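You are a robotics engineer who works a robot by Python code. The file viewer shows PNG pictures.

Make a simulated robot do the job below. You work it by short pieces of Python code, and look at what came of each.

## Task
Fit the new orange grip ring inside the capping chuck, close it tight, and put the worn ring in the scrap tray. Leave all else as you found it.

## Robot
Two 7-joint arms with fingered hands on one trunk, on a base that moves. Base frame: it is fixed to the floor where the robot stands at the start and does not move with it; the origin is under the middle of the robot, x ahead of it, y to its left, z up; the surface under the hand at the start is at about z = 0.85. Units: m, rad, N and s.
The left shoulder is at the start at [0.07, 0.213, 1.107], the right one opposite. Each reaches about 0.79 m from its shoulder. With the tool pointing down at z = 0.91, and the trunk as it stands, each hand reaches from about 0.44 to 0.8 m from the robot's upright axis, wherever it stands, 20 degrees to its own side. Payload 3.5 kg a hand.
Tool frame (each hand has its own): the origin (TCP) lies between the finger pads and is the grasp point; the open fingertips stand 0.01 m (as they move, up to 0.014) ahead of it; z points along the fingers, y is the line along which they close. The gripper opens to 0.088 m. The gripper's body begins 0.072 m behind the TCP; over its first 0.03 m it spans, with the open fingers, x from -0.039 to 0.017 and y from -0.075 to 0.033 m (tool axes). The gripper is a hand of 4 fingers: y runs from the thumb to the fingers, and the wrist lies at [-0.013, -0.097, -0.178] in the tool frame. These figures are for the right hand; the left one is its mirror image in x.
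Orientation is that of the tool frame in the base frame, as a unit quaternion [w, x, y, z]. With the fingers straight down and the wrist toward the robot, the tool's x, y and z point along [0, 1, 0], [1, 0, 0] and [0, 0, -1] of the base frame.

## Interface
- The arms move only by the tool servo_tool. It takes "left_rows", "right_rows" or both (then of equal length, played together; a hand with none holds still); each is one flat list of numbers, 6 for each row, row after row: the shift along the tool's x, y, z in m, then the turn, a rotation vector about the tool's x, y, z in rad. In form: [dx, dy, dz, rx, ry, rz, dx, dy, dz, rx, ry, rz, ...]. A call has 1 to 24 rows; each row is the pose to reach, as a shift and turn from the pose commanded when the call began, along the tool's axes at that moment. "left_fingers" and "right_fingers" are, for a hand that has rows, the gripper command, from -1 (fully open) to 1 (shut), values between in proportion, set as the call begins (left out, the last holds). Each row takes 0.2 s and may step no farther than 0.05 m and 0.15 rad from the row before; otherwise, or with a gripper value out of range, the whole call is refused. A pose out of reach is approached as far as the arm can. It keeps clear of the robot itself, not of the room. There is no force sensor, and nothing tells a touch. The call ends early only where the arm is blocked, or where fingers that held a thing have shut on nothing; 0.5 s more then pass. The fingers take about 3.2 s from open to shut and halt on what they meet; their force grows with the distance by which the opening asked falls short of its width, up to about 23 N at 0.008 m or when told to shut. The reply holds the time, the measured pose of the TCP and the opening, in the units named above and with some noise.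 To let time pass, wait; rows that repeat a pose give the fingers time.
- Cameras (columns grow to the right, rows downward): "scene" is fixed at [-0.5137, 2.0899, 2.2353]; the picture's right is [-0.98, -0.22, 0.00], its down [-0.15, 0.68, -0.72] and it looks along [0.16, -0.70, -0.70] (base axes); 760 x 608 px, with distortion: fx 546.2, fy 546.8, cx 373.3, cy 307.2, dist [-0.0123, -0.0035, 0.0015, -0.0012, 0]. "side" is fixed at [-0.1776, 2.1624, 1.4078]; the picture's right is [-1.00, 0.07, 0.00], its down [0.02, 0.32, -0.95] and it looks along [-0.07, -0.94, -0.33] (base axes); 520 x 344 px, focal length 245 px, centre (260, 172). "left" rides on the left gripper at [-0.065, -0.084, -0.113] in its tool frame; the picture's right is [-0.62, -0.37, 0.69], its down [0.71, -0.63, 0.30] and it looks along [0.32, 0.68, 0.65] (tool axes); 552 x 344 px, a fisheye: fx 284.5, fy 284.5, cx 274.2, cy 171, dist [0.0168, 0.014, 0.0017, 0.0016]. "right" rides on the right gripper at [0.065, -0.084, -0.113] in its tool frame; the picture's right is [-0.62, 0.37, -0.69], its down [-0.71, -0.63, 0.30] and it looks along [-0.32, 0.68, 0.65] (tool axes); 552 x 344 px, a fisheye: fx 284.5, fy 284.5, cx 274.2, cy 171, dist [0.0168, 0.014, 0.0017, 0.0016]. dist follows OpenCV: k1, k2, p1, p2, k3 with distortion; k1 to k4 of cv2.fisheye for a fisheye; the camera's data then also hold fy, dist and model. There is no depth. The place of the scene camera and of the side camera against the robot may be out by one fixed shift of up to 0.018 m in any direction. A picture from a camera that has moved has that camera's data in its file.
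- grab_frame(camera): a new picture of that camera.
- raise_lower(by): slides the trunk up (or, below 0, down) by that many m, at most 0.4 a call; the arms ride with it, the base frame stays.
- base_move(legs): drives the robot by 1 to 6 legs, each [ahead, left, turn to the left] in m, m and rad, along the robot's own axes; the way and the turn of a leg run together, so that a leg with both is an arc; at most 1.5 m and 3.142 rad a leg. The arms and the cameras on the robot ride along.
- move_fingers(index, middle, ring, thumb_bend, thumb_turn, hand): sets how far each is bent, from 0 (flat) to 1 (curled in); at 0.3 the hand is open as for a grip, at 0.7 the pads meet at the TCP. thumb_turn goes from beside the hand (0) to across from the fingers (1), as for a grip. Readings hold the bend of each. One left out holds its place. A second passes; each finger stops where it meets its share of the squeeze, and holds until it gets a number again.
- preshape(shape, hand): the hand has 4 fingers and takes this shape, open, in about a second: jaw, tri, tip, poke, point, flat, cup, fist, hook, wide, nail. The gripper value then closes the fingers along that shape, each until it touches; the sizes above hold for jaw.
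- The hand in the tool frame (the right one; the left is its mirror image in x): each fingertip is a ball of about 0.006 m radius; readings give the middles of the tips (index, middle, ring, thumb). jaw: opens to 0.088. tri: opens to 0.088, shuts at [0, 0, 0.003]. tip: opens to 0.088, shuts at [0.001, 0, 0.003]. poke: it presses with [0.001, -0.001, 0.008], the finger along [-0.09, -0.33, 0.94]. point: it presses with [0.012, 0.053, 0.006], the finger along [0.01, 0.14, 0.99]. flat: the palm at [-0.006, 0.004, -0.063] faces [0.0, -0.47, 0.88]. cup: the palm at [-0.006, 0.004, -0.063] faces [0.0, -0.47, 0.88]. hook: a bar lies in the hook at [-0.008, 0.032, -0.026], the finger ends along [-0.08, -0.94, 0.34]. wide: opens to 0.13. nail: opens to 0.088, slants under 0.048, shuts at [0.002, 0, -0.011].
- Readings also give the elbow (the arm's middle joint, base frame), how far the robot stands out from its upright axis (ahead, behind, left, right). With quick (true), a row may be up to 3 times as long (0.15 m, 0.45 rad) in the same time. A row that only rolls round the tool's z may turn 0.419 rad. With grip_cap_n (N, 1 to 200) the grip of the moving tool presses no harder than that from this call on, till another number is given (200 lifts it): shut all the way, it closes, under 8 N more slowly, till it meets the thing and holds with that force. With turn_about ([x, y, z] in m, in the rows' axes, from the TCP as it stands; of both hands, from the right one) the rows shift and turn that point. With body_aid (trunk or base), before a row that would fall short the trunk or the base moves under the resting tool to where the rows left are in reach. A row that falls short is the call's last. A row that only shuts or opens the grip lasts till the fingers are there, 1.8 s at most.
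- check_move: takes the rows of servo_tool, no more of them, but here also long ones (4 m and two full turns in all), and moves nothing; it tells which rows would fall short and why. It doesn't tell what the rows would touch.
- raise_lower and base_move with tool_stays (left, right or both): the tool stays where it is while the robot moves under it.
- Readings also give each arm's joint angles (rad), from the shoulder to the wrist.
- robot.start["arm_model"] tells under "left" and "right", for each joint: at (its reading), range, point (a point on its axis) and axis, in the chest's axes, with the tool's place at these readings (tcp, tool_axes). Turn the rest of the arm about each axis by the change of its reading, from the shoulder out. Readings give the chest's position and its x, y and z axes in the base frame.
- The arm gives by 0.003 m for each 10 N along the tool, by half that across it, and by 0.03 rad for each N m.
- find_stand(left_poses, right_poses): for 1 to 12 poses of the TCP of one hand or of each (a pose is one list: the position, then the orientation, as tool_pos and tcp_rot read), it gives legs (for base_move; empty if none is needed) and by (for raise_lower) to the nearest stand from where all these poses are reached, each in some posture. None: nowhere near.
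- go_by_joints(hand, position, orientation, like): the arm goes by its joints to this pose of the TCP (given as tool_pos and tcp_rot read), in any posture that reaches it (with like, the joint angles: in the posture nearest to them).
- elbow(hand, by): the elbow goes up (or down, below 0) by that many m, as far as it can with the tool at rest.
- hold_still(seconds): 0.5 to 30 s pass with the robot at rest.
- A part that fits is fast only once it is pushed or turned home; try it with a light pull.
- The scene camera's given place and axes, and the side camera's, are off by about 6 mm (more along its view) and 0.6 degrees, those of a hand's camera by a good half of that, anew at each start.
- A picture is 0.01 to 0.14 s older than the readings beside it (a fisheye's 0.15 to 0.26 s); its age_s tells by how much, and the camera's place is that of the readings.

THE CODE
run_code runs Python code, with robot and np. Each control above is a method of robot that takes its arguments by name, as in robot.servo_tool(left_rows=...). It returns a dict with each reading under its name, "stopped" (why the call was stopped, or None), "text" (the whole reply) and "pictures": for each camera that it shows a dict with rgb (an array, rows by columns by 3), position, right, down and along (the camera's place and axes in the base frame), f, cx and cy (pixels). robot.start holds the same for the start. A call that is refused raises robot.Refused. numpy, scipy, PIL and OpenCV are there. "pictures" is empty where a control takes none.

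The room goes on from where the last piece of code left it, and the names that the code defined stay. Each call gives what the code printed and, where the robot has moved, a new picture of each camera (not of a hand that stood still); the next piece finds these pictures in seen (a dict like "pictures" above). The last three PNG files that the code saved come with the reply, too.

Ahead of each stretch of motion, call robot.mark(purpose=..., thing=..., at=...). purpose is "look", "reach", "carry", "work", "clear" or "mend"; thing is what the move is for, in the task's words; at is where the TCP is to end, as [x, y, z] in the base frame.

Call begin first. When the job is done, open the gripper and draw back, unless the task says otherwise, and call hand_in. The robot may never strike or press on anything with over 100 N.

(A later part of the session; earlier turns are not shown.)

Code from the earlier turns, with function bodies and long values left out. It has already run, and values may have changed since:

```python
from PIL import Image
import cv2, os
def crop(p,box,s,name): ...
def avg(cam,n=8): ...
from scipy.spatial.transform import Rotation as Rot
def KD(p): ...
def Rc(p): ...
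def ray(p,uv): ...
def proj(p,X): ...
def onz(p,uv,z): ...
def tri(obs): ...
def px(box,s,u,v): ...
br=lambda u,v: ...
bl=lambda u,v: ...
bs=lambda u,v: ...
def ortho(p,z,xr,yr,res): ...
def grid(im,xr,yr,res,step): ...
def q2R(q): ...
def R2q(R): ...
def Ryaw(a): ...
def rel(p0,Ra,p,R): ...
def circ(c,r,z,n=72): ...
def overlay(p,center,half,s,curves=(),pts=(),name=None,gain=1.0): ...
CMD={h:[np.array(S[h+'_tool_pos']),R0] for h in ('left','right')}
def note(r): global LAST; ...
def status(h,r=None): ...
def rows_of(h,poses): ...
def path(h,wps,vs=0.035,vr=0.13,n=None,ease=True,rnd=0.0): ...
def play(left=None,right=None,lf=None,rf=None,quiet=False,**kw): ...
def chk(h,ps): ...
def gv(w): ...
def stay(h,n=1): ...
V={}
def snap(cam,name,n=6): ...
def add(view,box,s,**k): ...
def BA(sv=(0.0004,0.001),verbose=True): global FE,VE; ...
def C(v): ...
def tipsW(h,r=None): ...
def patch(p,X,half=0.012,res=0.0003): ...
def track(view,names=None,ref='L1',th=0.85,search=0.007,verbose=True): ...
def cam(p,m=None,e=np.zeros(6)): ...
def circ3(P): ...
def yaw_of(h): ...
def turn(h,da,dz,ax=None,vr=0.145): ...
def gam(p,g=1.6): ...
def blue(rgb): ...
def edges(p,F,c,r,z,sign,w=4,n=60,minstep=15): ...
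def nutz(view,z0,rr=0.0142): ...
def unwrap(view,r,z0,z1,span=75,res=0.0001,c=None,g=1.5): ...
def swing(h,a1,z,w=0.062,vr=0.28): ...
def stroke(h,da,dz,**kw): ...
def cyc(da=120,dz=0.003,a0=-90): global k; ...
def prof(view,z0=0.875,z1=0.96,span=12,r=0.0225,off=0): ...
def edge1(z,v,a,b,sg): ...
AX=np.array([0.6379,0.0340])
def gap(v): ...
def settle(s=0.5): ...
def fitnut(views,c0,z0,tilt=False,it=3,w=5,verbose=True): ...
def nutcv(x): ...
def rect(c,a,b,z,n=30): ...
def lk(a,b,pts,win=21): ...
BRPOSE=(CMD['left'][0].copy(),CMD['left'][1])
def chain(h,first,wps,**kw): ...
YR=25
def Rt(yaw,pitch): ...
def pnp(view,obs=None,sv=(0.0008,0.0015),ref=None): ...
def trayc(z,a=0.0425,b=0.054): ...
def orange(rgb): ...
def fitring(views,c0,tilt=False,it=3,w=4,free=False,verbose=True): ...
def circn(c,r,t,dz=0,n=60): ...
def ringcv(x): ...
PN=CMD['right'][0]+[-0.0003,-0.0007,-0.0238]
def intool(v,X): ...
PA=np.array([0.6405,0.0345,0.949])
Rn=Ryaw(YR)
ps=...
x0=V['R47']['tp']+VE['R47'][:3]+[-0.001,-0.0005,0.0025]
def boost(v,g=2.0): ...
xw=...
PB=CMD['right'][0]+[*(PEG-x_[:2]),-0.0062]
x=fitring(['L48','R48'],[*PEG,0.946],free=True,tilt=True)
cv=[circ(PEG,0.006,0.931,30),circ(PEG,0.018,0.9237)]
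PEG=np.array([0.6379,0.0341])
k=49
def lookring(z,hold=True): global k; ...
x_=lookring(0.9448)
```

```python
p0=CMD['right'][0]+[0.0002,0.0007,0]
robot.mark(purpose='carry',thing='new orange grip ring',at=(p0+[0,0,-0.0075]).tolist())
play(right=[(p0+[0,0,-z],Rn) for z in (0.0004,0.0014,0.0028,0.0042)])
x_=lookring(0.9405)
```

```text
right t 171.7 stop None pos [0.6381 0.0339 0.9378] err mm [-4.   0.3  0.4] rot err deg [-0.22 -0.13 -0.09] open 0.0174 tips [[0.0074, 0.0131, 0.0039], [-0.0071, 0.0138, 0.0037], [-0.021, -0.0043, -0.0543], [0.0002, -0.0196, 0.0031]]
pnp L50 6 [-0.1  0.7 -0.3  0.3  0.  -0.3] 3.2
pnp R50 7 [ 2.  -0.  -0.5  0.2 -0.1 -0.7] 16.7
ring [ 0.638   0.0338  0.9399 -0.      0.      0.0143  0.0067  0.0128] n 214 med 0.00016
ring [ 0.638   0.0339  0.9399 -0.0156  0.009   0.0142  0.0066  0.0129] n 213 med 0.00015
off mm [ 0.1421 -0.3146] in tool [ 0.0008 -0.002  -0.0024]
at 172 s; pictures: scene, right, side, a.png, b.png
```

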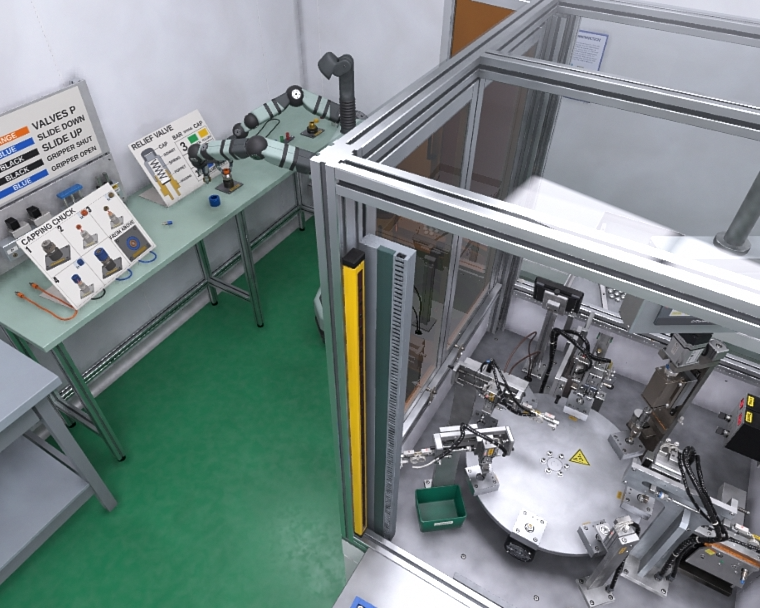

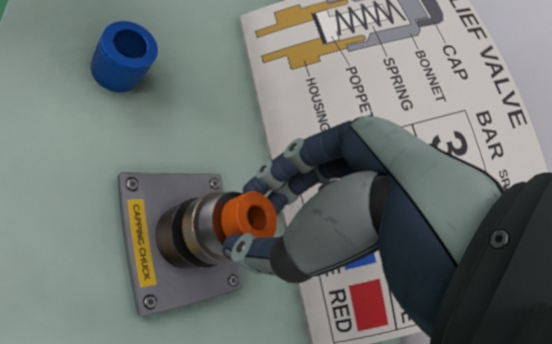

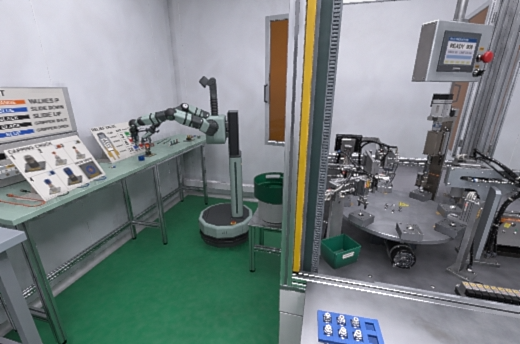

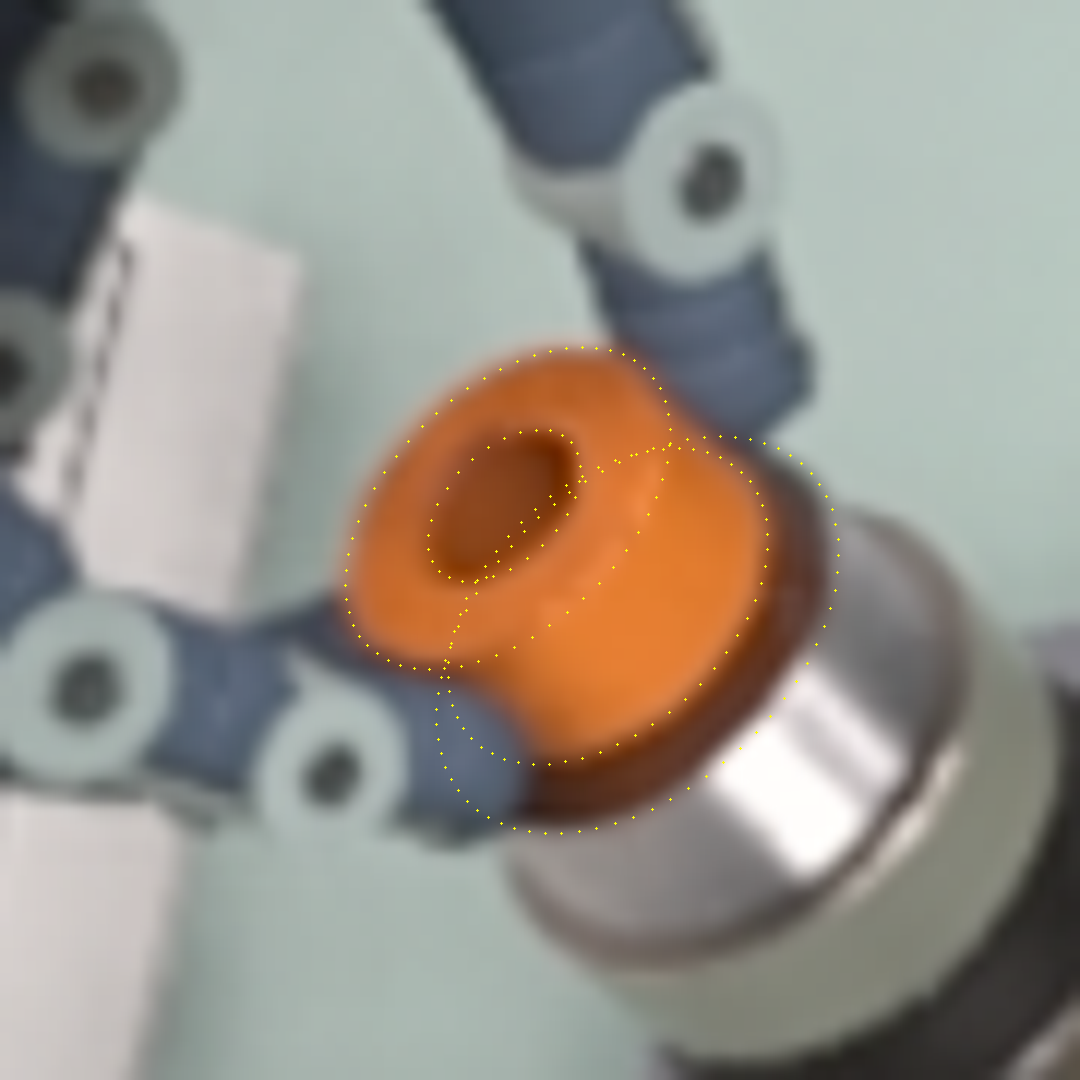

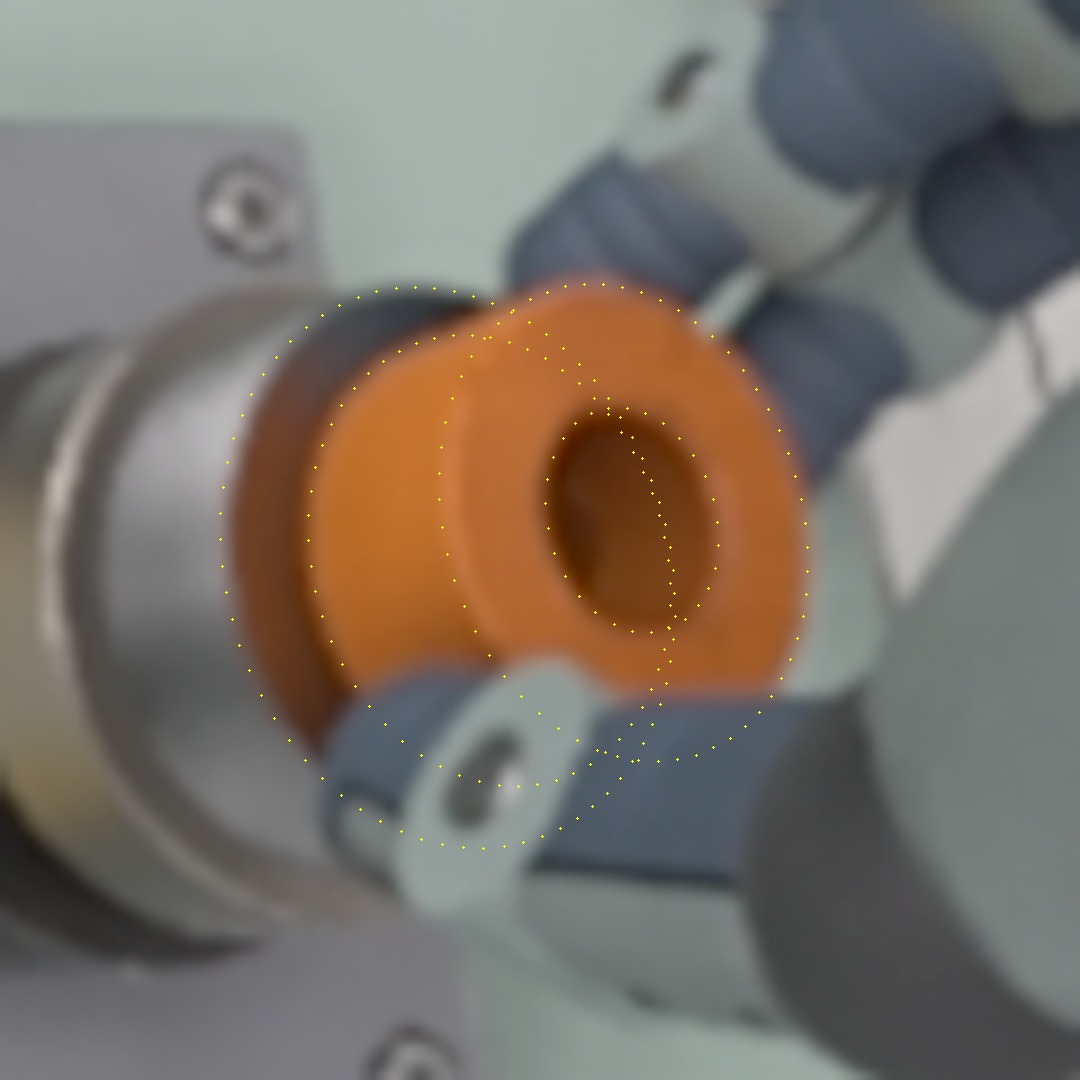

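```python
p0=CMD['right'][0]+[0,0.0002,0]
robot.mark(purpose='work',thing='new orange grip ring',at=(p0+[0,0,-0.0058]).tolist())
play(right=[(p0+[0,0,-z],Rn) for z in (0.0015,0.003,0.0045,0.0058)])
x_=lookring(0.937)
print(V['R%d'%(k-1)]['tp']+VE['R%d'%(k-1)][:3],V['R50']['tp']+VE['R50'][:3])
```

```text
right t 173.5 stop None pos [0.6405 0.0347 0.9339] err mm [-1.6  0.9  2.3] rot err deg [-0.09 -0.35 -0.09] open 0.0184 tips [[0.0074, 0.0131, 0.0039], [-0.0076, 0.0138, 0.003], [-0.021, -0.0043, -0.0543], [0.0012, -0.0191, 0.0025]]
pnp L51 6 [-0.1  0.8 -0.4  0.5 -0.  -0.6] 3.6
pnp R51 8 [ 0.1 -0.5 -0.6  0.7  0.2  0.1] 19.2
ring [ 0.6381  0.0342  0.9371 -0.      0.      0.014   0.0069  0.0134] n 211 med 0.00021
ring [ 0.638   0.0343  0.9371 -0.0263  0.0005  0.0139  0.0068  0.0136] n 212 med 0.00021
off mm [0.2221 0.1219] in tool [ 0.0011 -0.0021 -0.0039]
[0.6406 0.0341 0.9332] [0.6402 0.0339 0.9375]
at 174 s; pictures: scene, right, side, a.png, b.png
```

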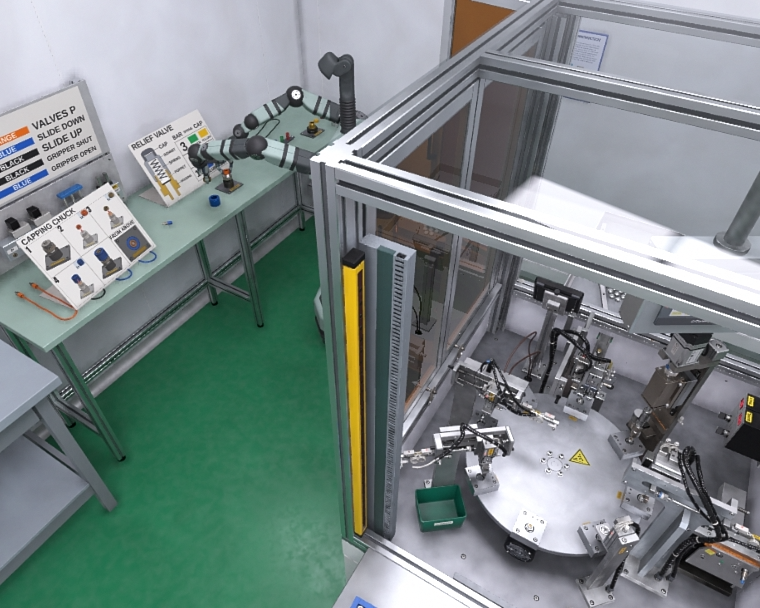

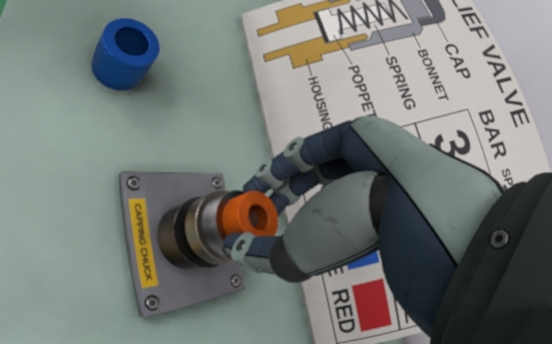

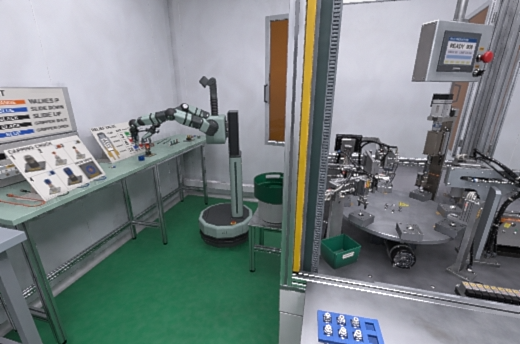

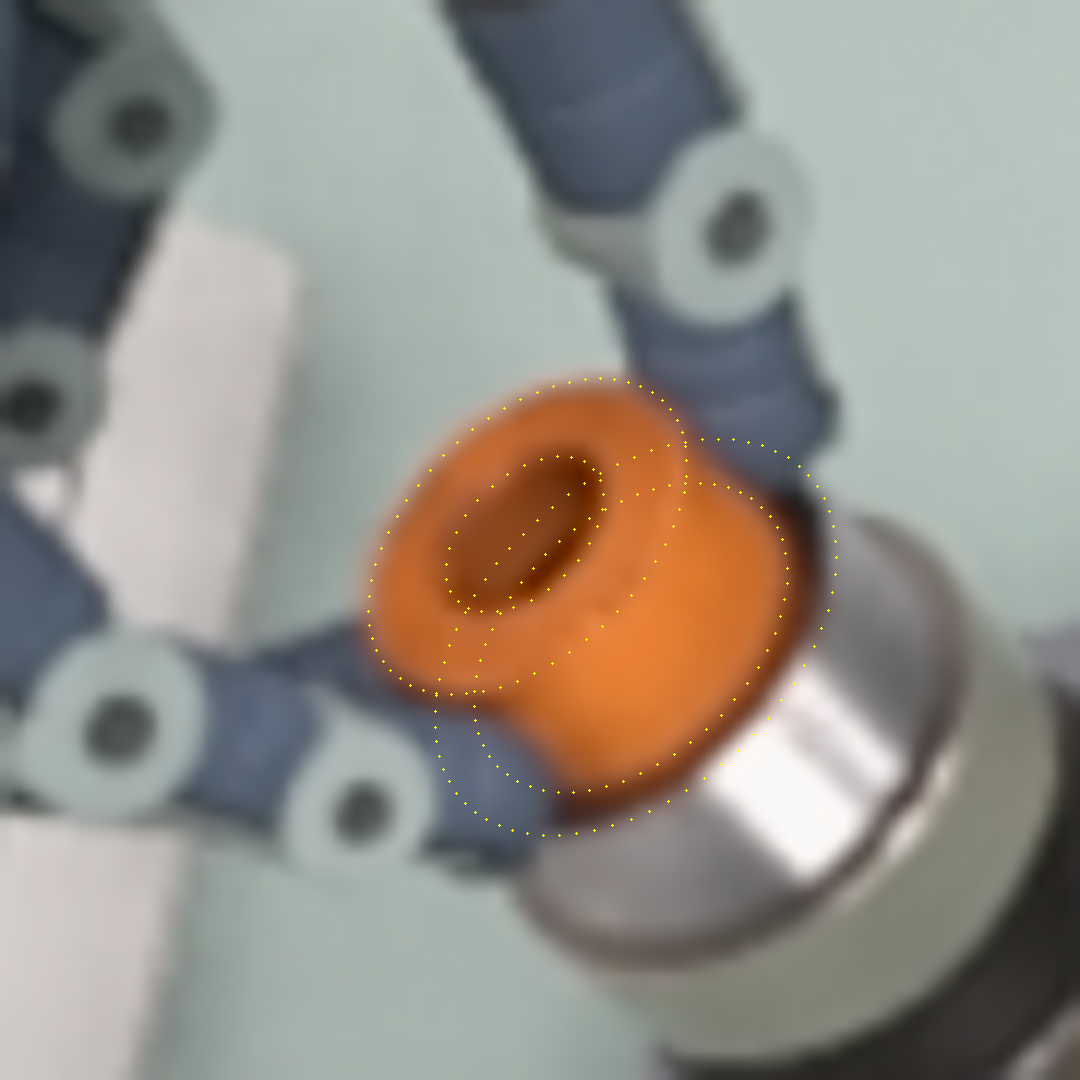

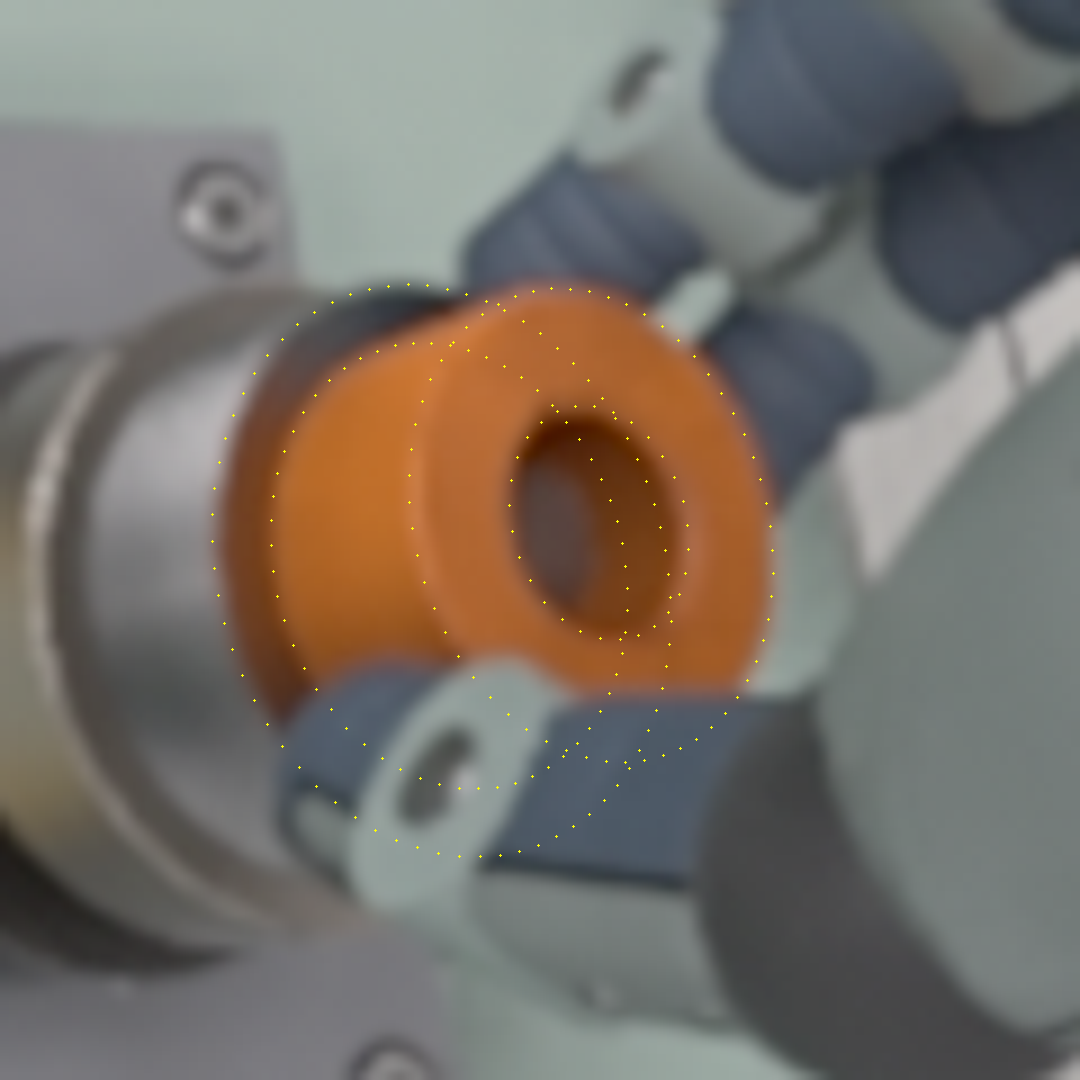

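```python
RW=np.array([0.535,-0.16,1.02]); RRW=Ryaw(YR)*Rot.from_euler('x',-12,degrees=True)
q=dict(V['R51']);q['tp']=RW;q['tR']=RRW; qc=cam(q)
print(qc['position'],proj(qc,np.array([[*AX,0.99],[*AX,0.94],FE['sFL'],FE['sFR']])),RRW.apply([0,0,1]))
robot.mark(purpose='clear',thing='new orange grip ring',at=RW.tolist())
play(right=stay('right'),rf=gv(0.05))
p0=CMD['right'][0].copy()
psR=chain('right',[(p0+[-0.001,0,0.008],Rn),(p0+[-0.002,0,0.024],Rn)],[(p0+[-0.008,-0.01,0.045],Rn),(RW,RRW)],vs=0.032,rnd=0.015)
PBR=BRPOSE[0]+[0,0,0.013]
psL=stay('left',4)+path('left',[(BRPOSE[0]+[0.001,0.008,0.032],BRPOSE[1]),(PBR,BRPOSE[1])],vs=0.022,rnd=0.015)
n=max(len(psR),len(psL)); psR+=[psR[-1]]*(n-len(psR)); psL+=[psL[-1]]*(n-len(psL))
print(n,[round(float(np.linalg.norm(a[0]-b[0])),3) for a,b in zip(psR,psL)])
robot.mark(purpose='carry',thing='brass ring of the capping chuck',at=BRPOSE[0].tolist())
play(left=psL,right=psR); settle()
snap('left','L52');snap('right','R52'); pnp('L52');pnp('R52')
def brcv(x): return [circn(x[:3],r_,x[3:5],dz) for r_,dz in ((0.0135,0),(0.0175,-0.0055),(0.0175,-0.0175))]
xb=np.array([*PEG,0.9505+0.013,0,0])
cv=brcv(xb)+[circ(PEG,0.014,0.9371),circ(PEG,0.014,0.9237)]
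overlay(C('L52'),[*AX,0.945],70,8,cv,name='a.png',gain=1.3);overlay(C('R52'),[*AX,0.945],40,13,cv,name='b.png',gain=1.5);
for v in ('L37','L52'): print(V[v]['tp']+VE[v][:3])
```

```text
[ 0.4128 -0.1494  1.1126] [[200.6347  22.2859]
 [172.3319  52.2409]
 [111.2074  64.1636]
 [112.3867 115.344 ]] [ 0.1884  0.0879 -0.9781]
right t 175.6 stop None pos [0.6394 0.0334 0.9321] err mm [-2.7 -0.4  0.5] rot err deg [-0.12 -0.19 -0.09] open 0.0508 tips [[0.0078, 0.0304, 0.0041], [-0.0083, 0.0314, 0.0027], [-0.021, -0.0058, -0.0466], [-0.0002, -0.0315, 0.0025]]
13 [0.151, 0.148, 0.154, 0.177, 0.195, 0.204, 0.213, 0.223, 0.234, 0.244, 0.241, 0.231, 0.229]
left t 179.4 stop None pos [0.638  0.0339 0.9547] err mm [ 0.3 -0.7 -0.1] rot err deg [ 0.08  0.14 -0.09] open 0.0277 tips [[-0.007, 0.0181, 0.0029], [0.0069, 0.019, 0.0033], [0.0205, -0.0036, -0.0555], [0.0003, -0.0219, 0.0022]]
right t 179.4 stop None pos [ 0.5328 -0.1601  1.0206] err mm [-2.2 -0.1  0.6] rot err deg [ 0.13 -0.02 -0.36] open 0.0509 tips [[0.0078, 0.0304, 0.0041], [-0.0083, 0.0314, 0.0027], [-0.021, -0.0058, -0.0466], [-0.0002, -0.0315, 0.0025]]
pnp L52 8 [ 0.1 -0.   0.6  0.5  0.2  1.3] 19.9
pnp R52 2 [ 1.  -1.3 -0.1 -0.7 -0.5 -0.8] 4.7
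Traceback (most recent call last):
  File "code46", line 20, in <module>
    for v in ('L37','L52'): print(V[v]['tp']+VE[v][:3])
                                             ~~^^^
KeyError: 'L37'
at 180 s; pictures: scene, right, left, side, a.png, b.png
```

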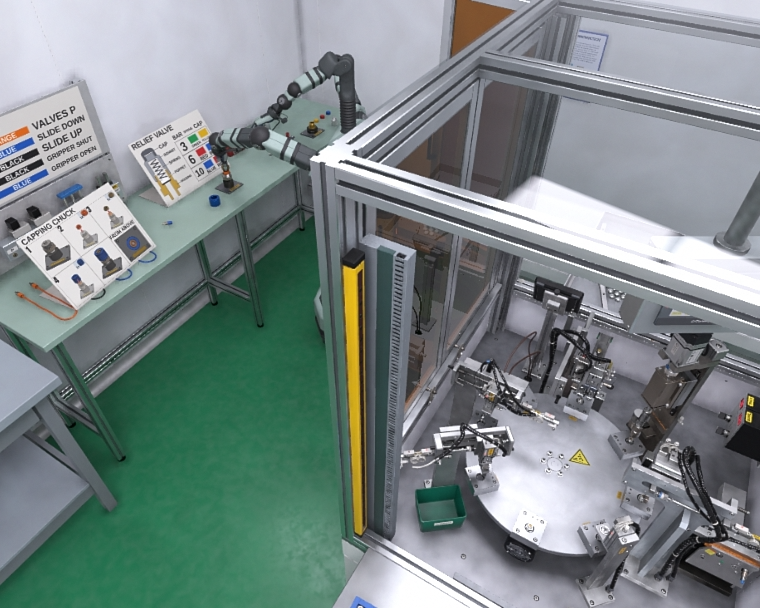

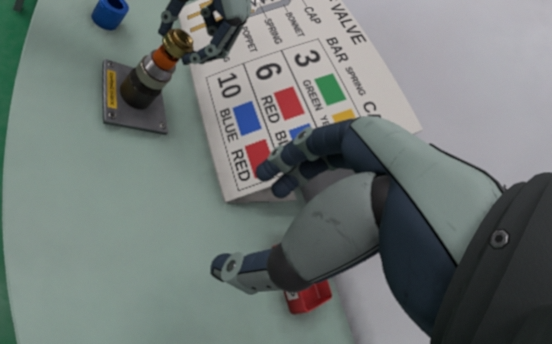

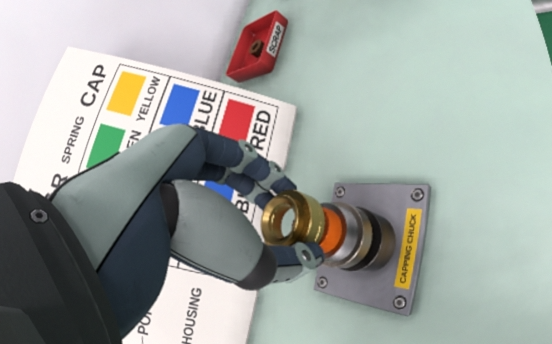

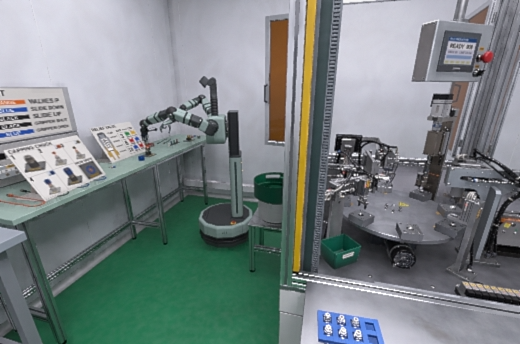

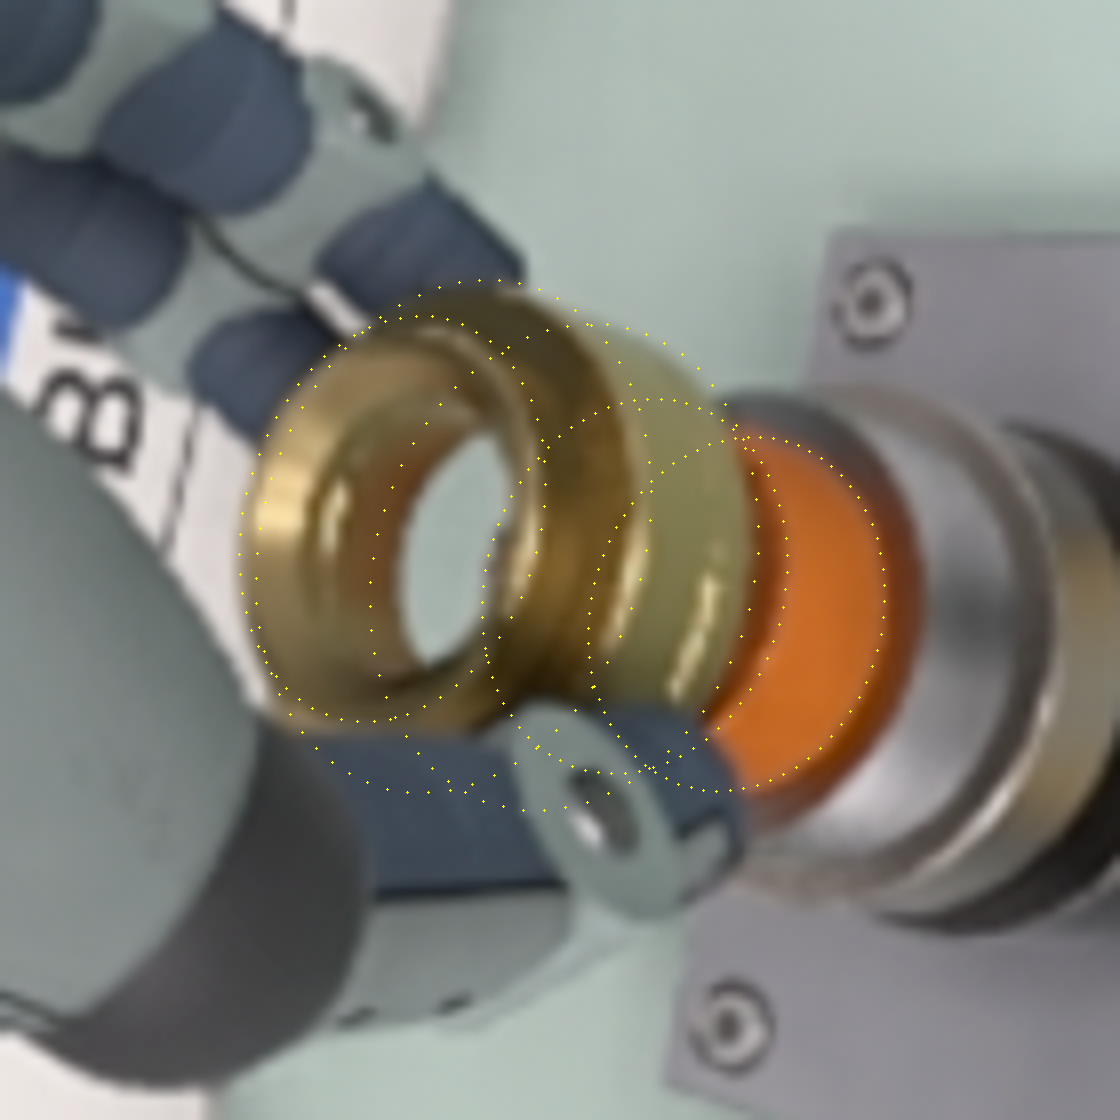

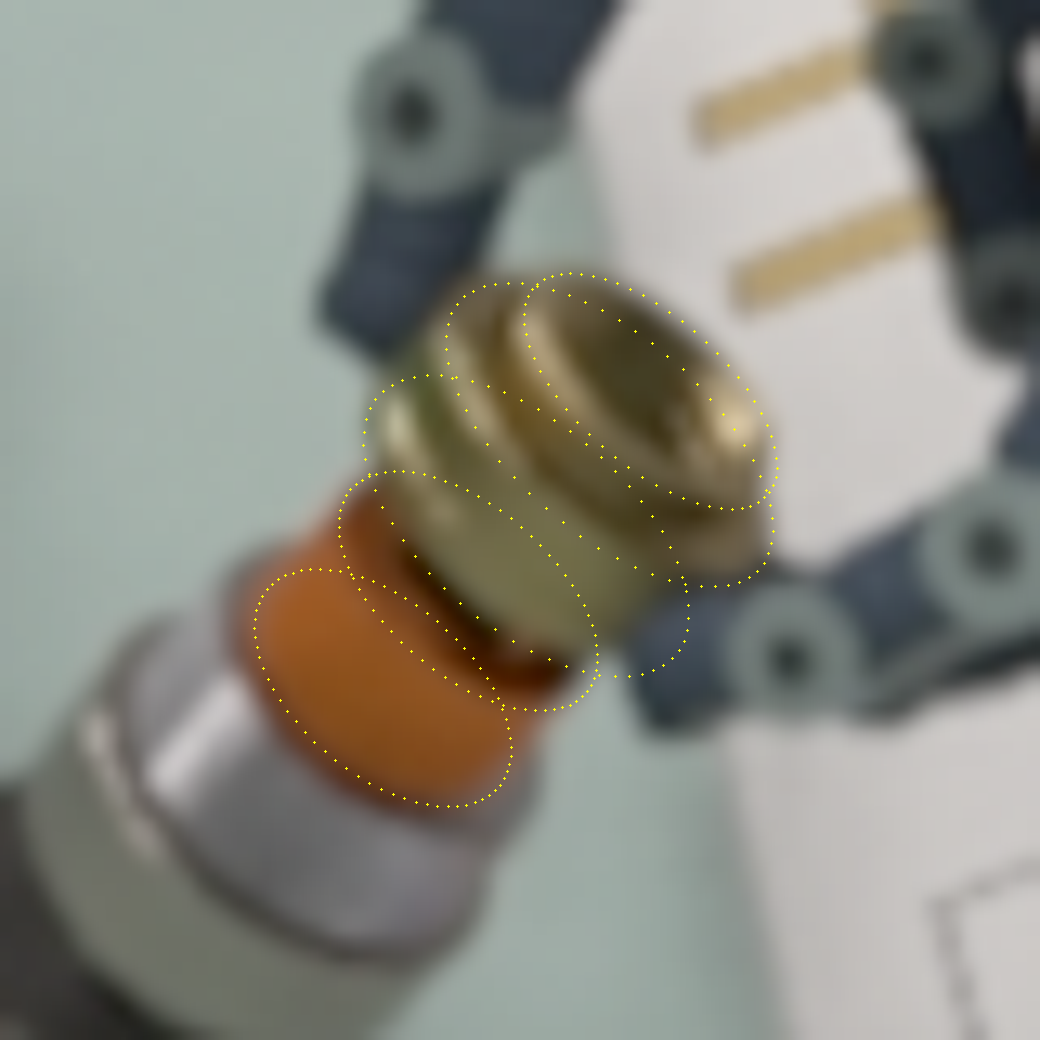

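```python
pnp('L37'); pnp('R37',ref='R1'); pnp('R52',ref='R1')
def tpv(v): return V[v]['tp']+VE[v][:3]
print(tpv('L37'),tpv('L52'),(tpv('L52')-tpv('L37'))*1e3)
def shift(a,b,box):
    g=lambda v:cv2.GaussianBlur(V[v]['rgb'].astype(np.float32),(0,0),0.8)
    f=lambda I:np.dstack([cv2.Laplacian(I[...,0]-I[...,2],cv2.CV_32F),cv2.Laplacian(I[...,1],cv2.CV_32F)*0.5])
    T=f(g(a))[box[1]:box[3],box[0]:box[2]]; I=f(g(b))[box[1]-8:box[3]+8,box[0]-8:box[2]+8]
    m=sum(cv2.matchTemplate(I[...,c].copy(),T[...,c].copy(),cv2.TM_CCOEFF_NORMED) for c in (0,1)); j,i=np.unravel_index(m.argmax(),m.shape); sub=lambda a,b,c:(a-c)/(2*(a-2*b+c))
    return np.array([i+sub(*m[j,i-1:i+2])-8,j+sub(*m[j-1:j+2,i])-8]),m.max()/2
s,q=shift('L37','L52',(262,190,315,240)); print(s,q)
uv=proj(C('L37'),[*PEG,0.948]); X=onz(C('L52'),uv+s,0.948+(tpv('L52')-tpv('L37'))[2]); print(X,(X[:2]-PEG)*1e3)
Image.fromarray(np.hstack([np.array(Image.fromarray(gam(V[n],1.3)).crop((245,175,345,270)).resize((700,665),Image.BICUBIC)) for n in ('L36','L37','L52')])).save('c.png')
overlay(C('R52'),[*AX,0.945],40,13,cv,name='b.png',gain=1.5);
overlay(C('L37'),[*AX,0.932],70,8,brcv(np.array([*PEG,0.9505,0,0])),name='a.png',gain=1.3);
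```

```text
pnp L37 8 [-0.6 -0.3  0.5  0.5  0.4  1.6] 22.6
pnp R37 7 [ 0.6 -1.5  0.7 -1.  -0.7 -0.5] 17.0
pnp R52 6 [ 1.  -0.8  0.1 -0.9 -0.4  0. ] 15.1
[0.6379 0.0335 0.9422] [0.638  0.034  0.9555] [ 0.151   0.5066 13.2927]
[-0.0822  0.9998] 0.7646779
[0.6381 0.0351 0.9613] [0.2199 1.0398]
at 180 s; pictures: b.png, a.png
```

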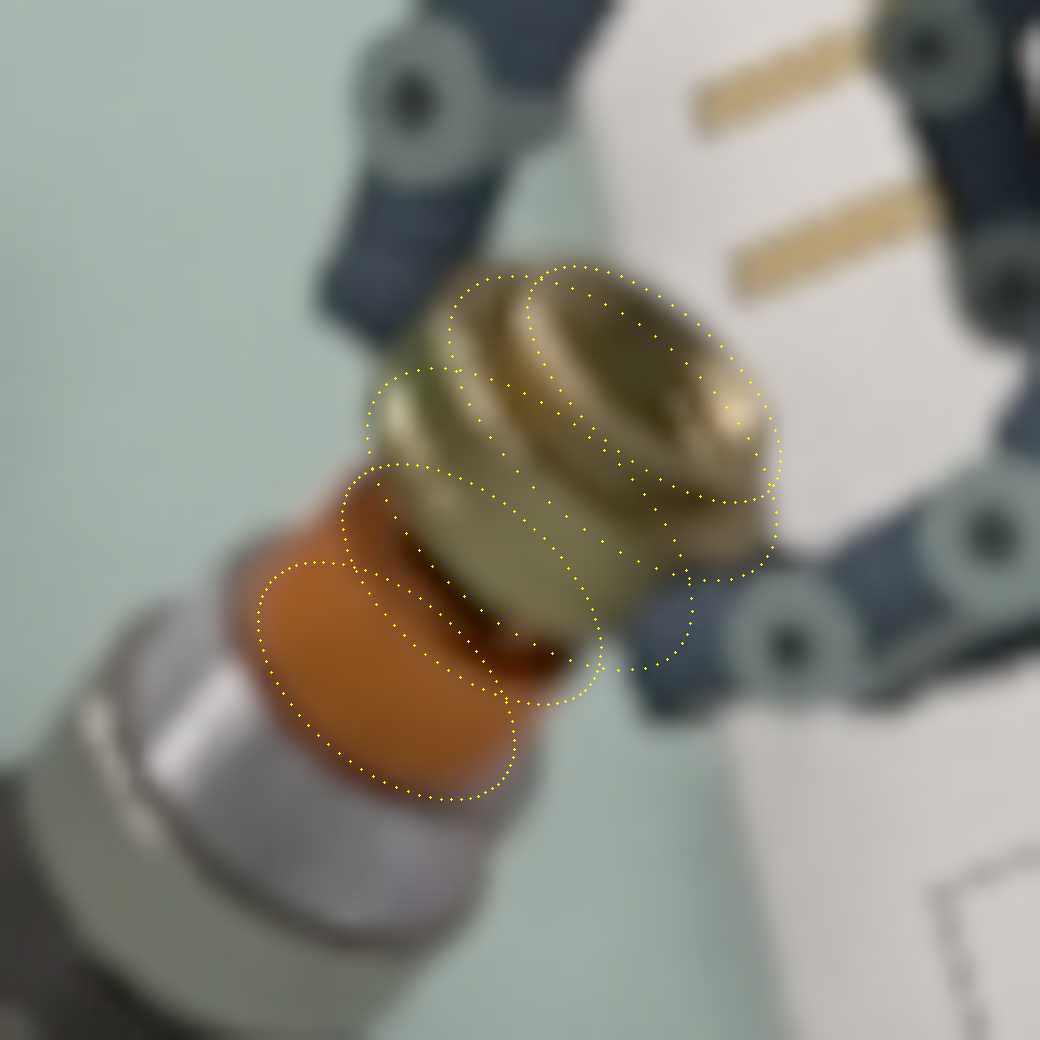

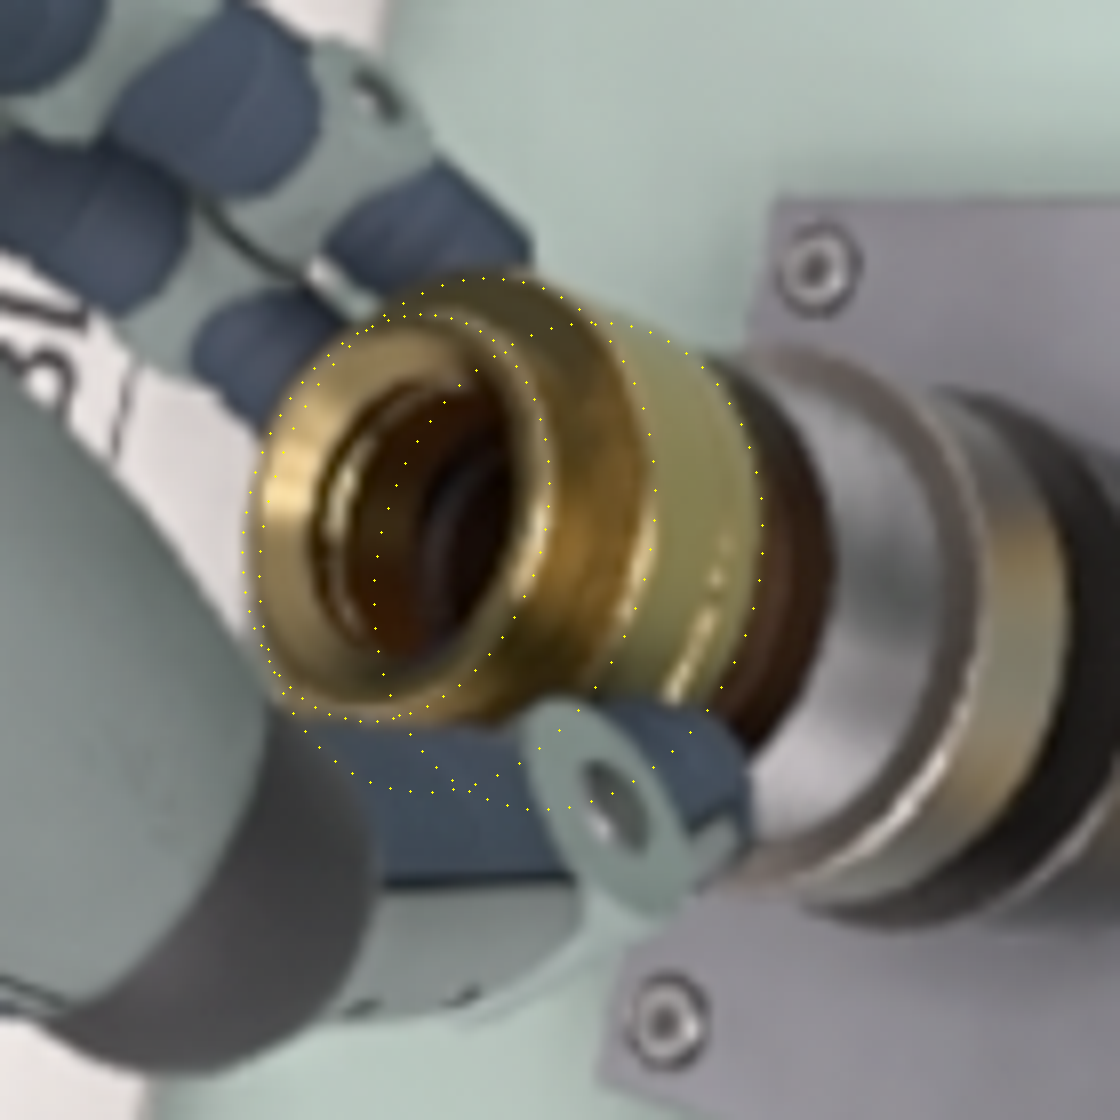

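```python
k=53
def lookbr(hold=True):
    global k
    if hold: settle()
    a,b='L%d'%k,'R%d'%k; k+=1
    snap('left',a);snap('right',b); pnp(a);pnp(b,ref='R1')
    d=tpv(a)-tpv('L37'); s,q=shift('L37',a,(262,190,315,240)); X=onz(C(a),uv+s,0.948+d[2]); print('tcp d',d*1e3,'in hand px',s,q,'off',(X[:2]-PEG)*1e3)
    cv=brcv(np.array([*PEG,0.9505+max(d[2],0),0,0]))+[circ(PEG,0.014,0.9237)]
    overlay(C(a),[*AX,0.935],70,8,cv,name='a.png',gain=1.3);overlay(C(b),[*AX,0.94],40,13,cv,name='b.png',gain=1.5)
    return X[:2]-PEG,d[2]
Rb=BRPOSE[1]
play(left=path('left',[(CMD['left'][0]+[-0.0002,-0.0009,-0.0078],Rb)],n=3))
off,dz=lookbr()
```

```text
left t 180.8 stop None pos [0.6376 0.0347 0.947 ] err mm [0.1 1.  0. ] rot err deg [ 0.16  0.28 -0.09] open 0.0277 tips [[-0.007, 0.0181, 0.0029], [0.0069, 0.019, 0.0033], [0.0205, -0.0036, -0.0555], [0.0003, -0.0219, 0.0022]]
pnp L53 8 [-0.1 -1.2  0.1  0.2  0.4  1.2] 24.5
pnp R53 5 [ 0.8 -0.6 -0.1 -0.9 -0.3 -0.4] 8.9
tcp d [-0.3761 -0.0083  5.2071] in hand px [-0.0859  1.0086] 0.7665632 off [-0.3033  0.5307]
at 181 s; pictures: scene, left, side, a.png, b.png
```

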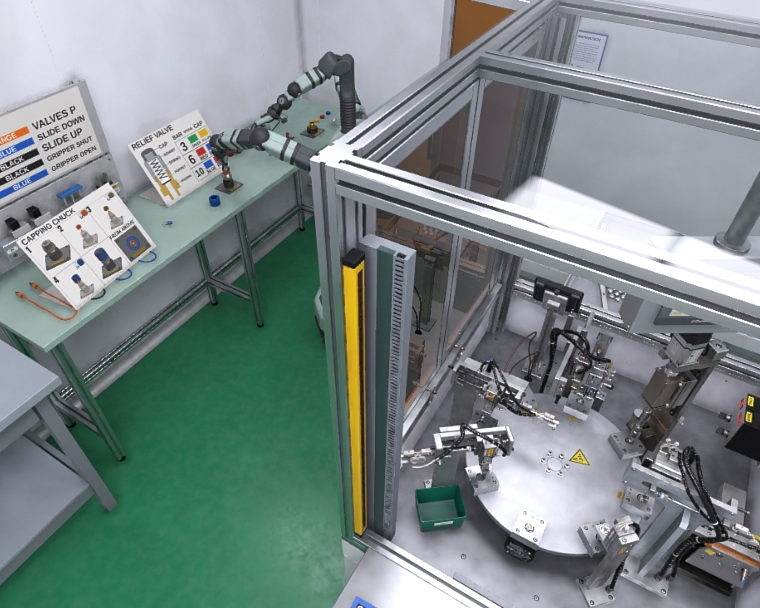

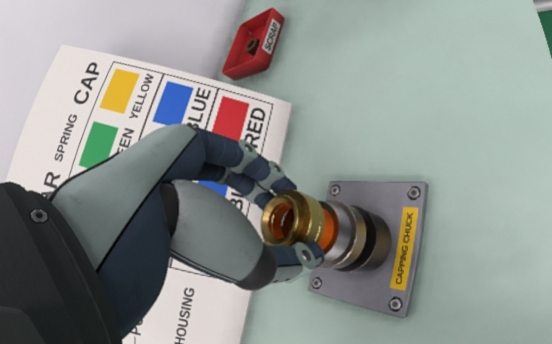

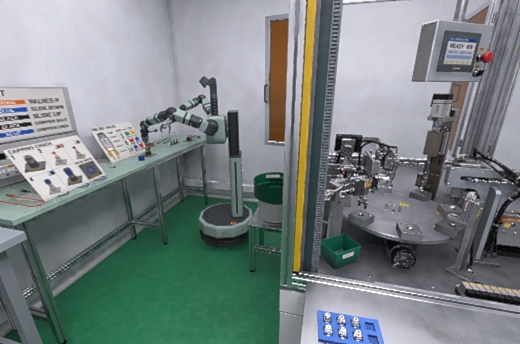

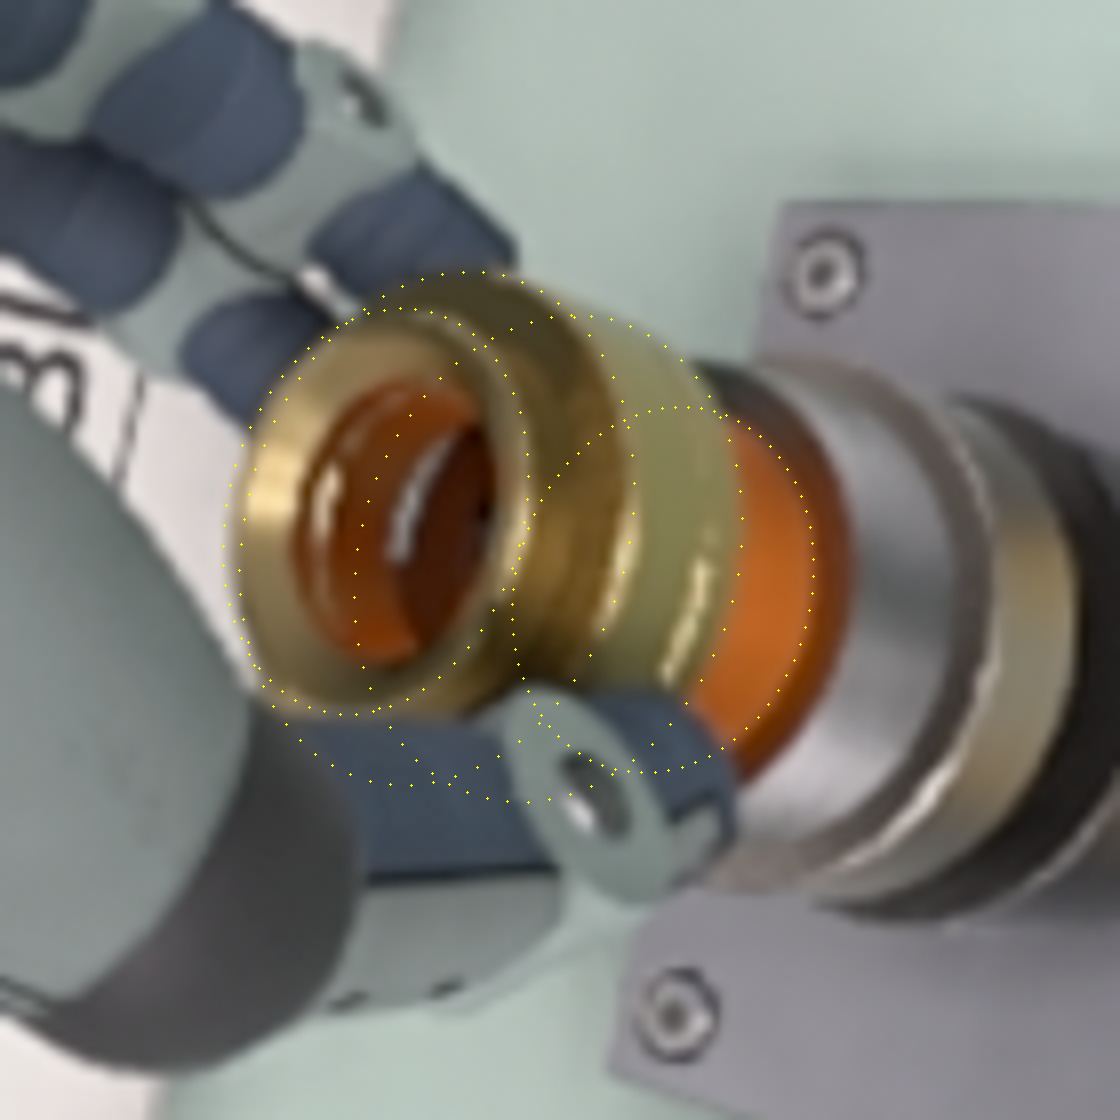

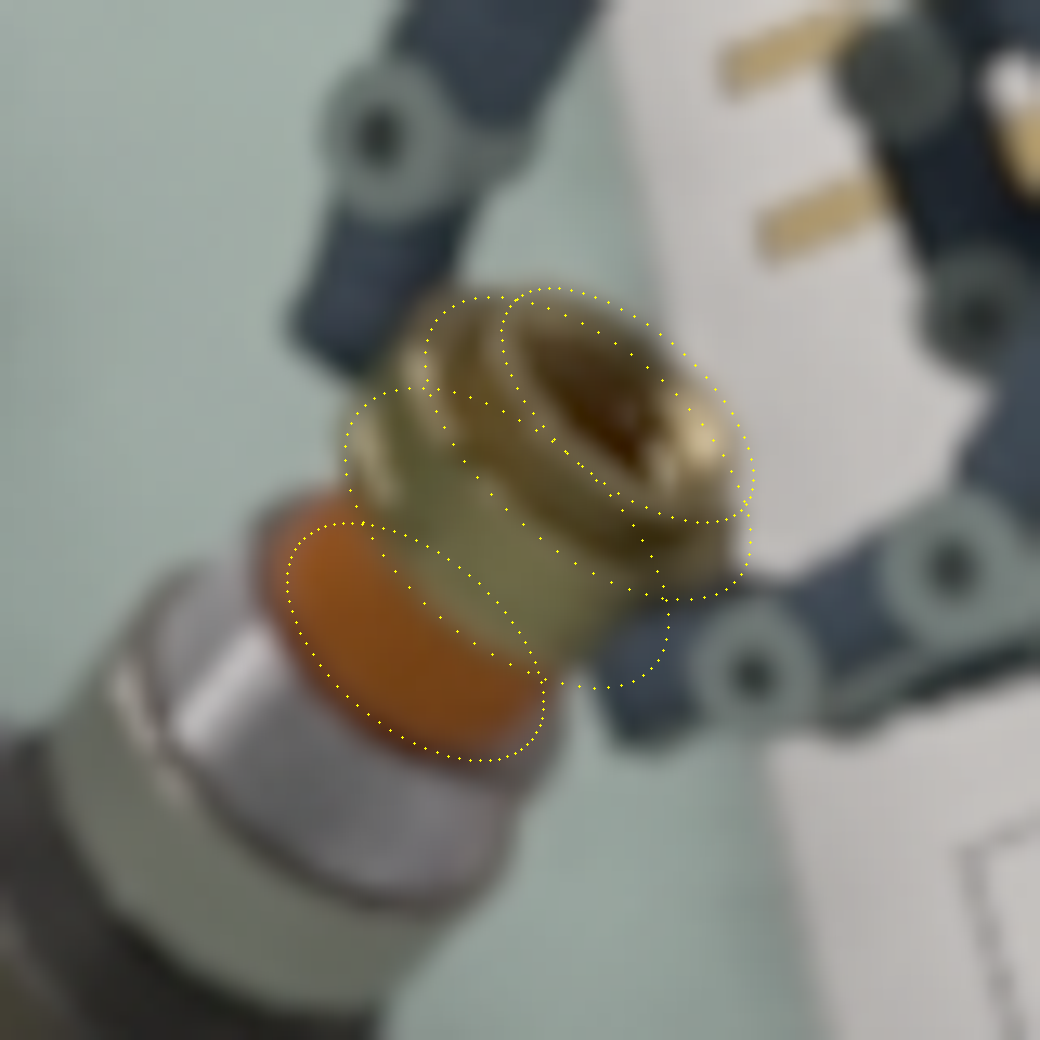

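```python
p0=CMD['left'][0]+[0.0003,-0.0004,0]
robot.mark(purpose='carry',thing='brass ring of the capping chuck',at=(p0+[0,0,-0.0072]).tolist())
play(left=[(p0+[0,0,-z],Rb) for z in (0.0006,0.002,0.0035,0.005,0.0062,0.0072)])
off,dz=lookbr()
```

```text
left t 182.9 stop None pos [0.6384 0.035  0.9423] err mm [0.6 1.7 2.5] rot err deg [ 0.11  0.03 -0.09] open 0.0278 tips [[-0.007, 0.0181, 0.0029], [0.0069, 0.019, 0.0033], [0.0205, -0.0036, -0.0555], [0.0003, -0.0219, 0.0022]]
pnp L54 8 [-0.2 -1.8 -0.5  0.2  0.2  1.6] 22.4
pnp R54 6 [ 0.9 -1.3 -0.  -1.  -0.4 -0.3] 14.4
tcp d [ 0.2758 -0.2661 -0.5363] in hand px [-0.6145  0.9288] 0.75599265 off [0.7196 0.1559]
at 183 s; pictures: scene, left, side, a.png, b.png
```

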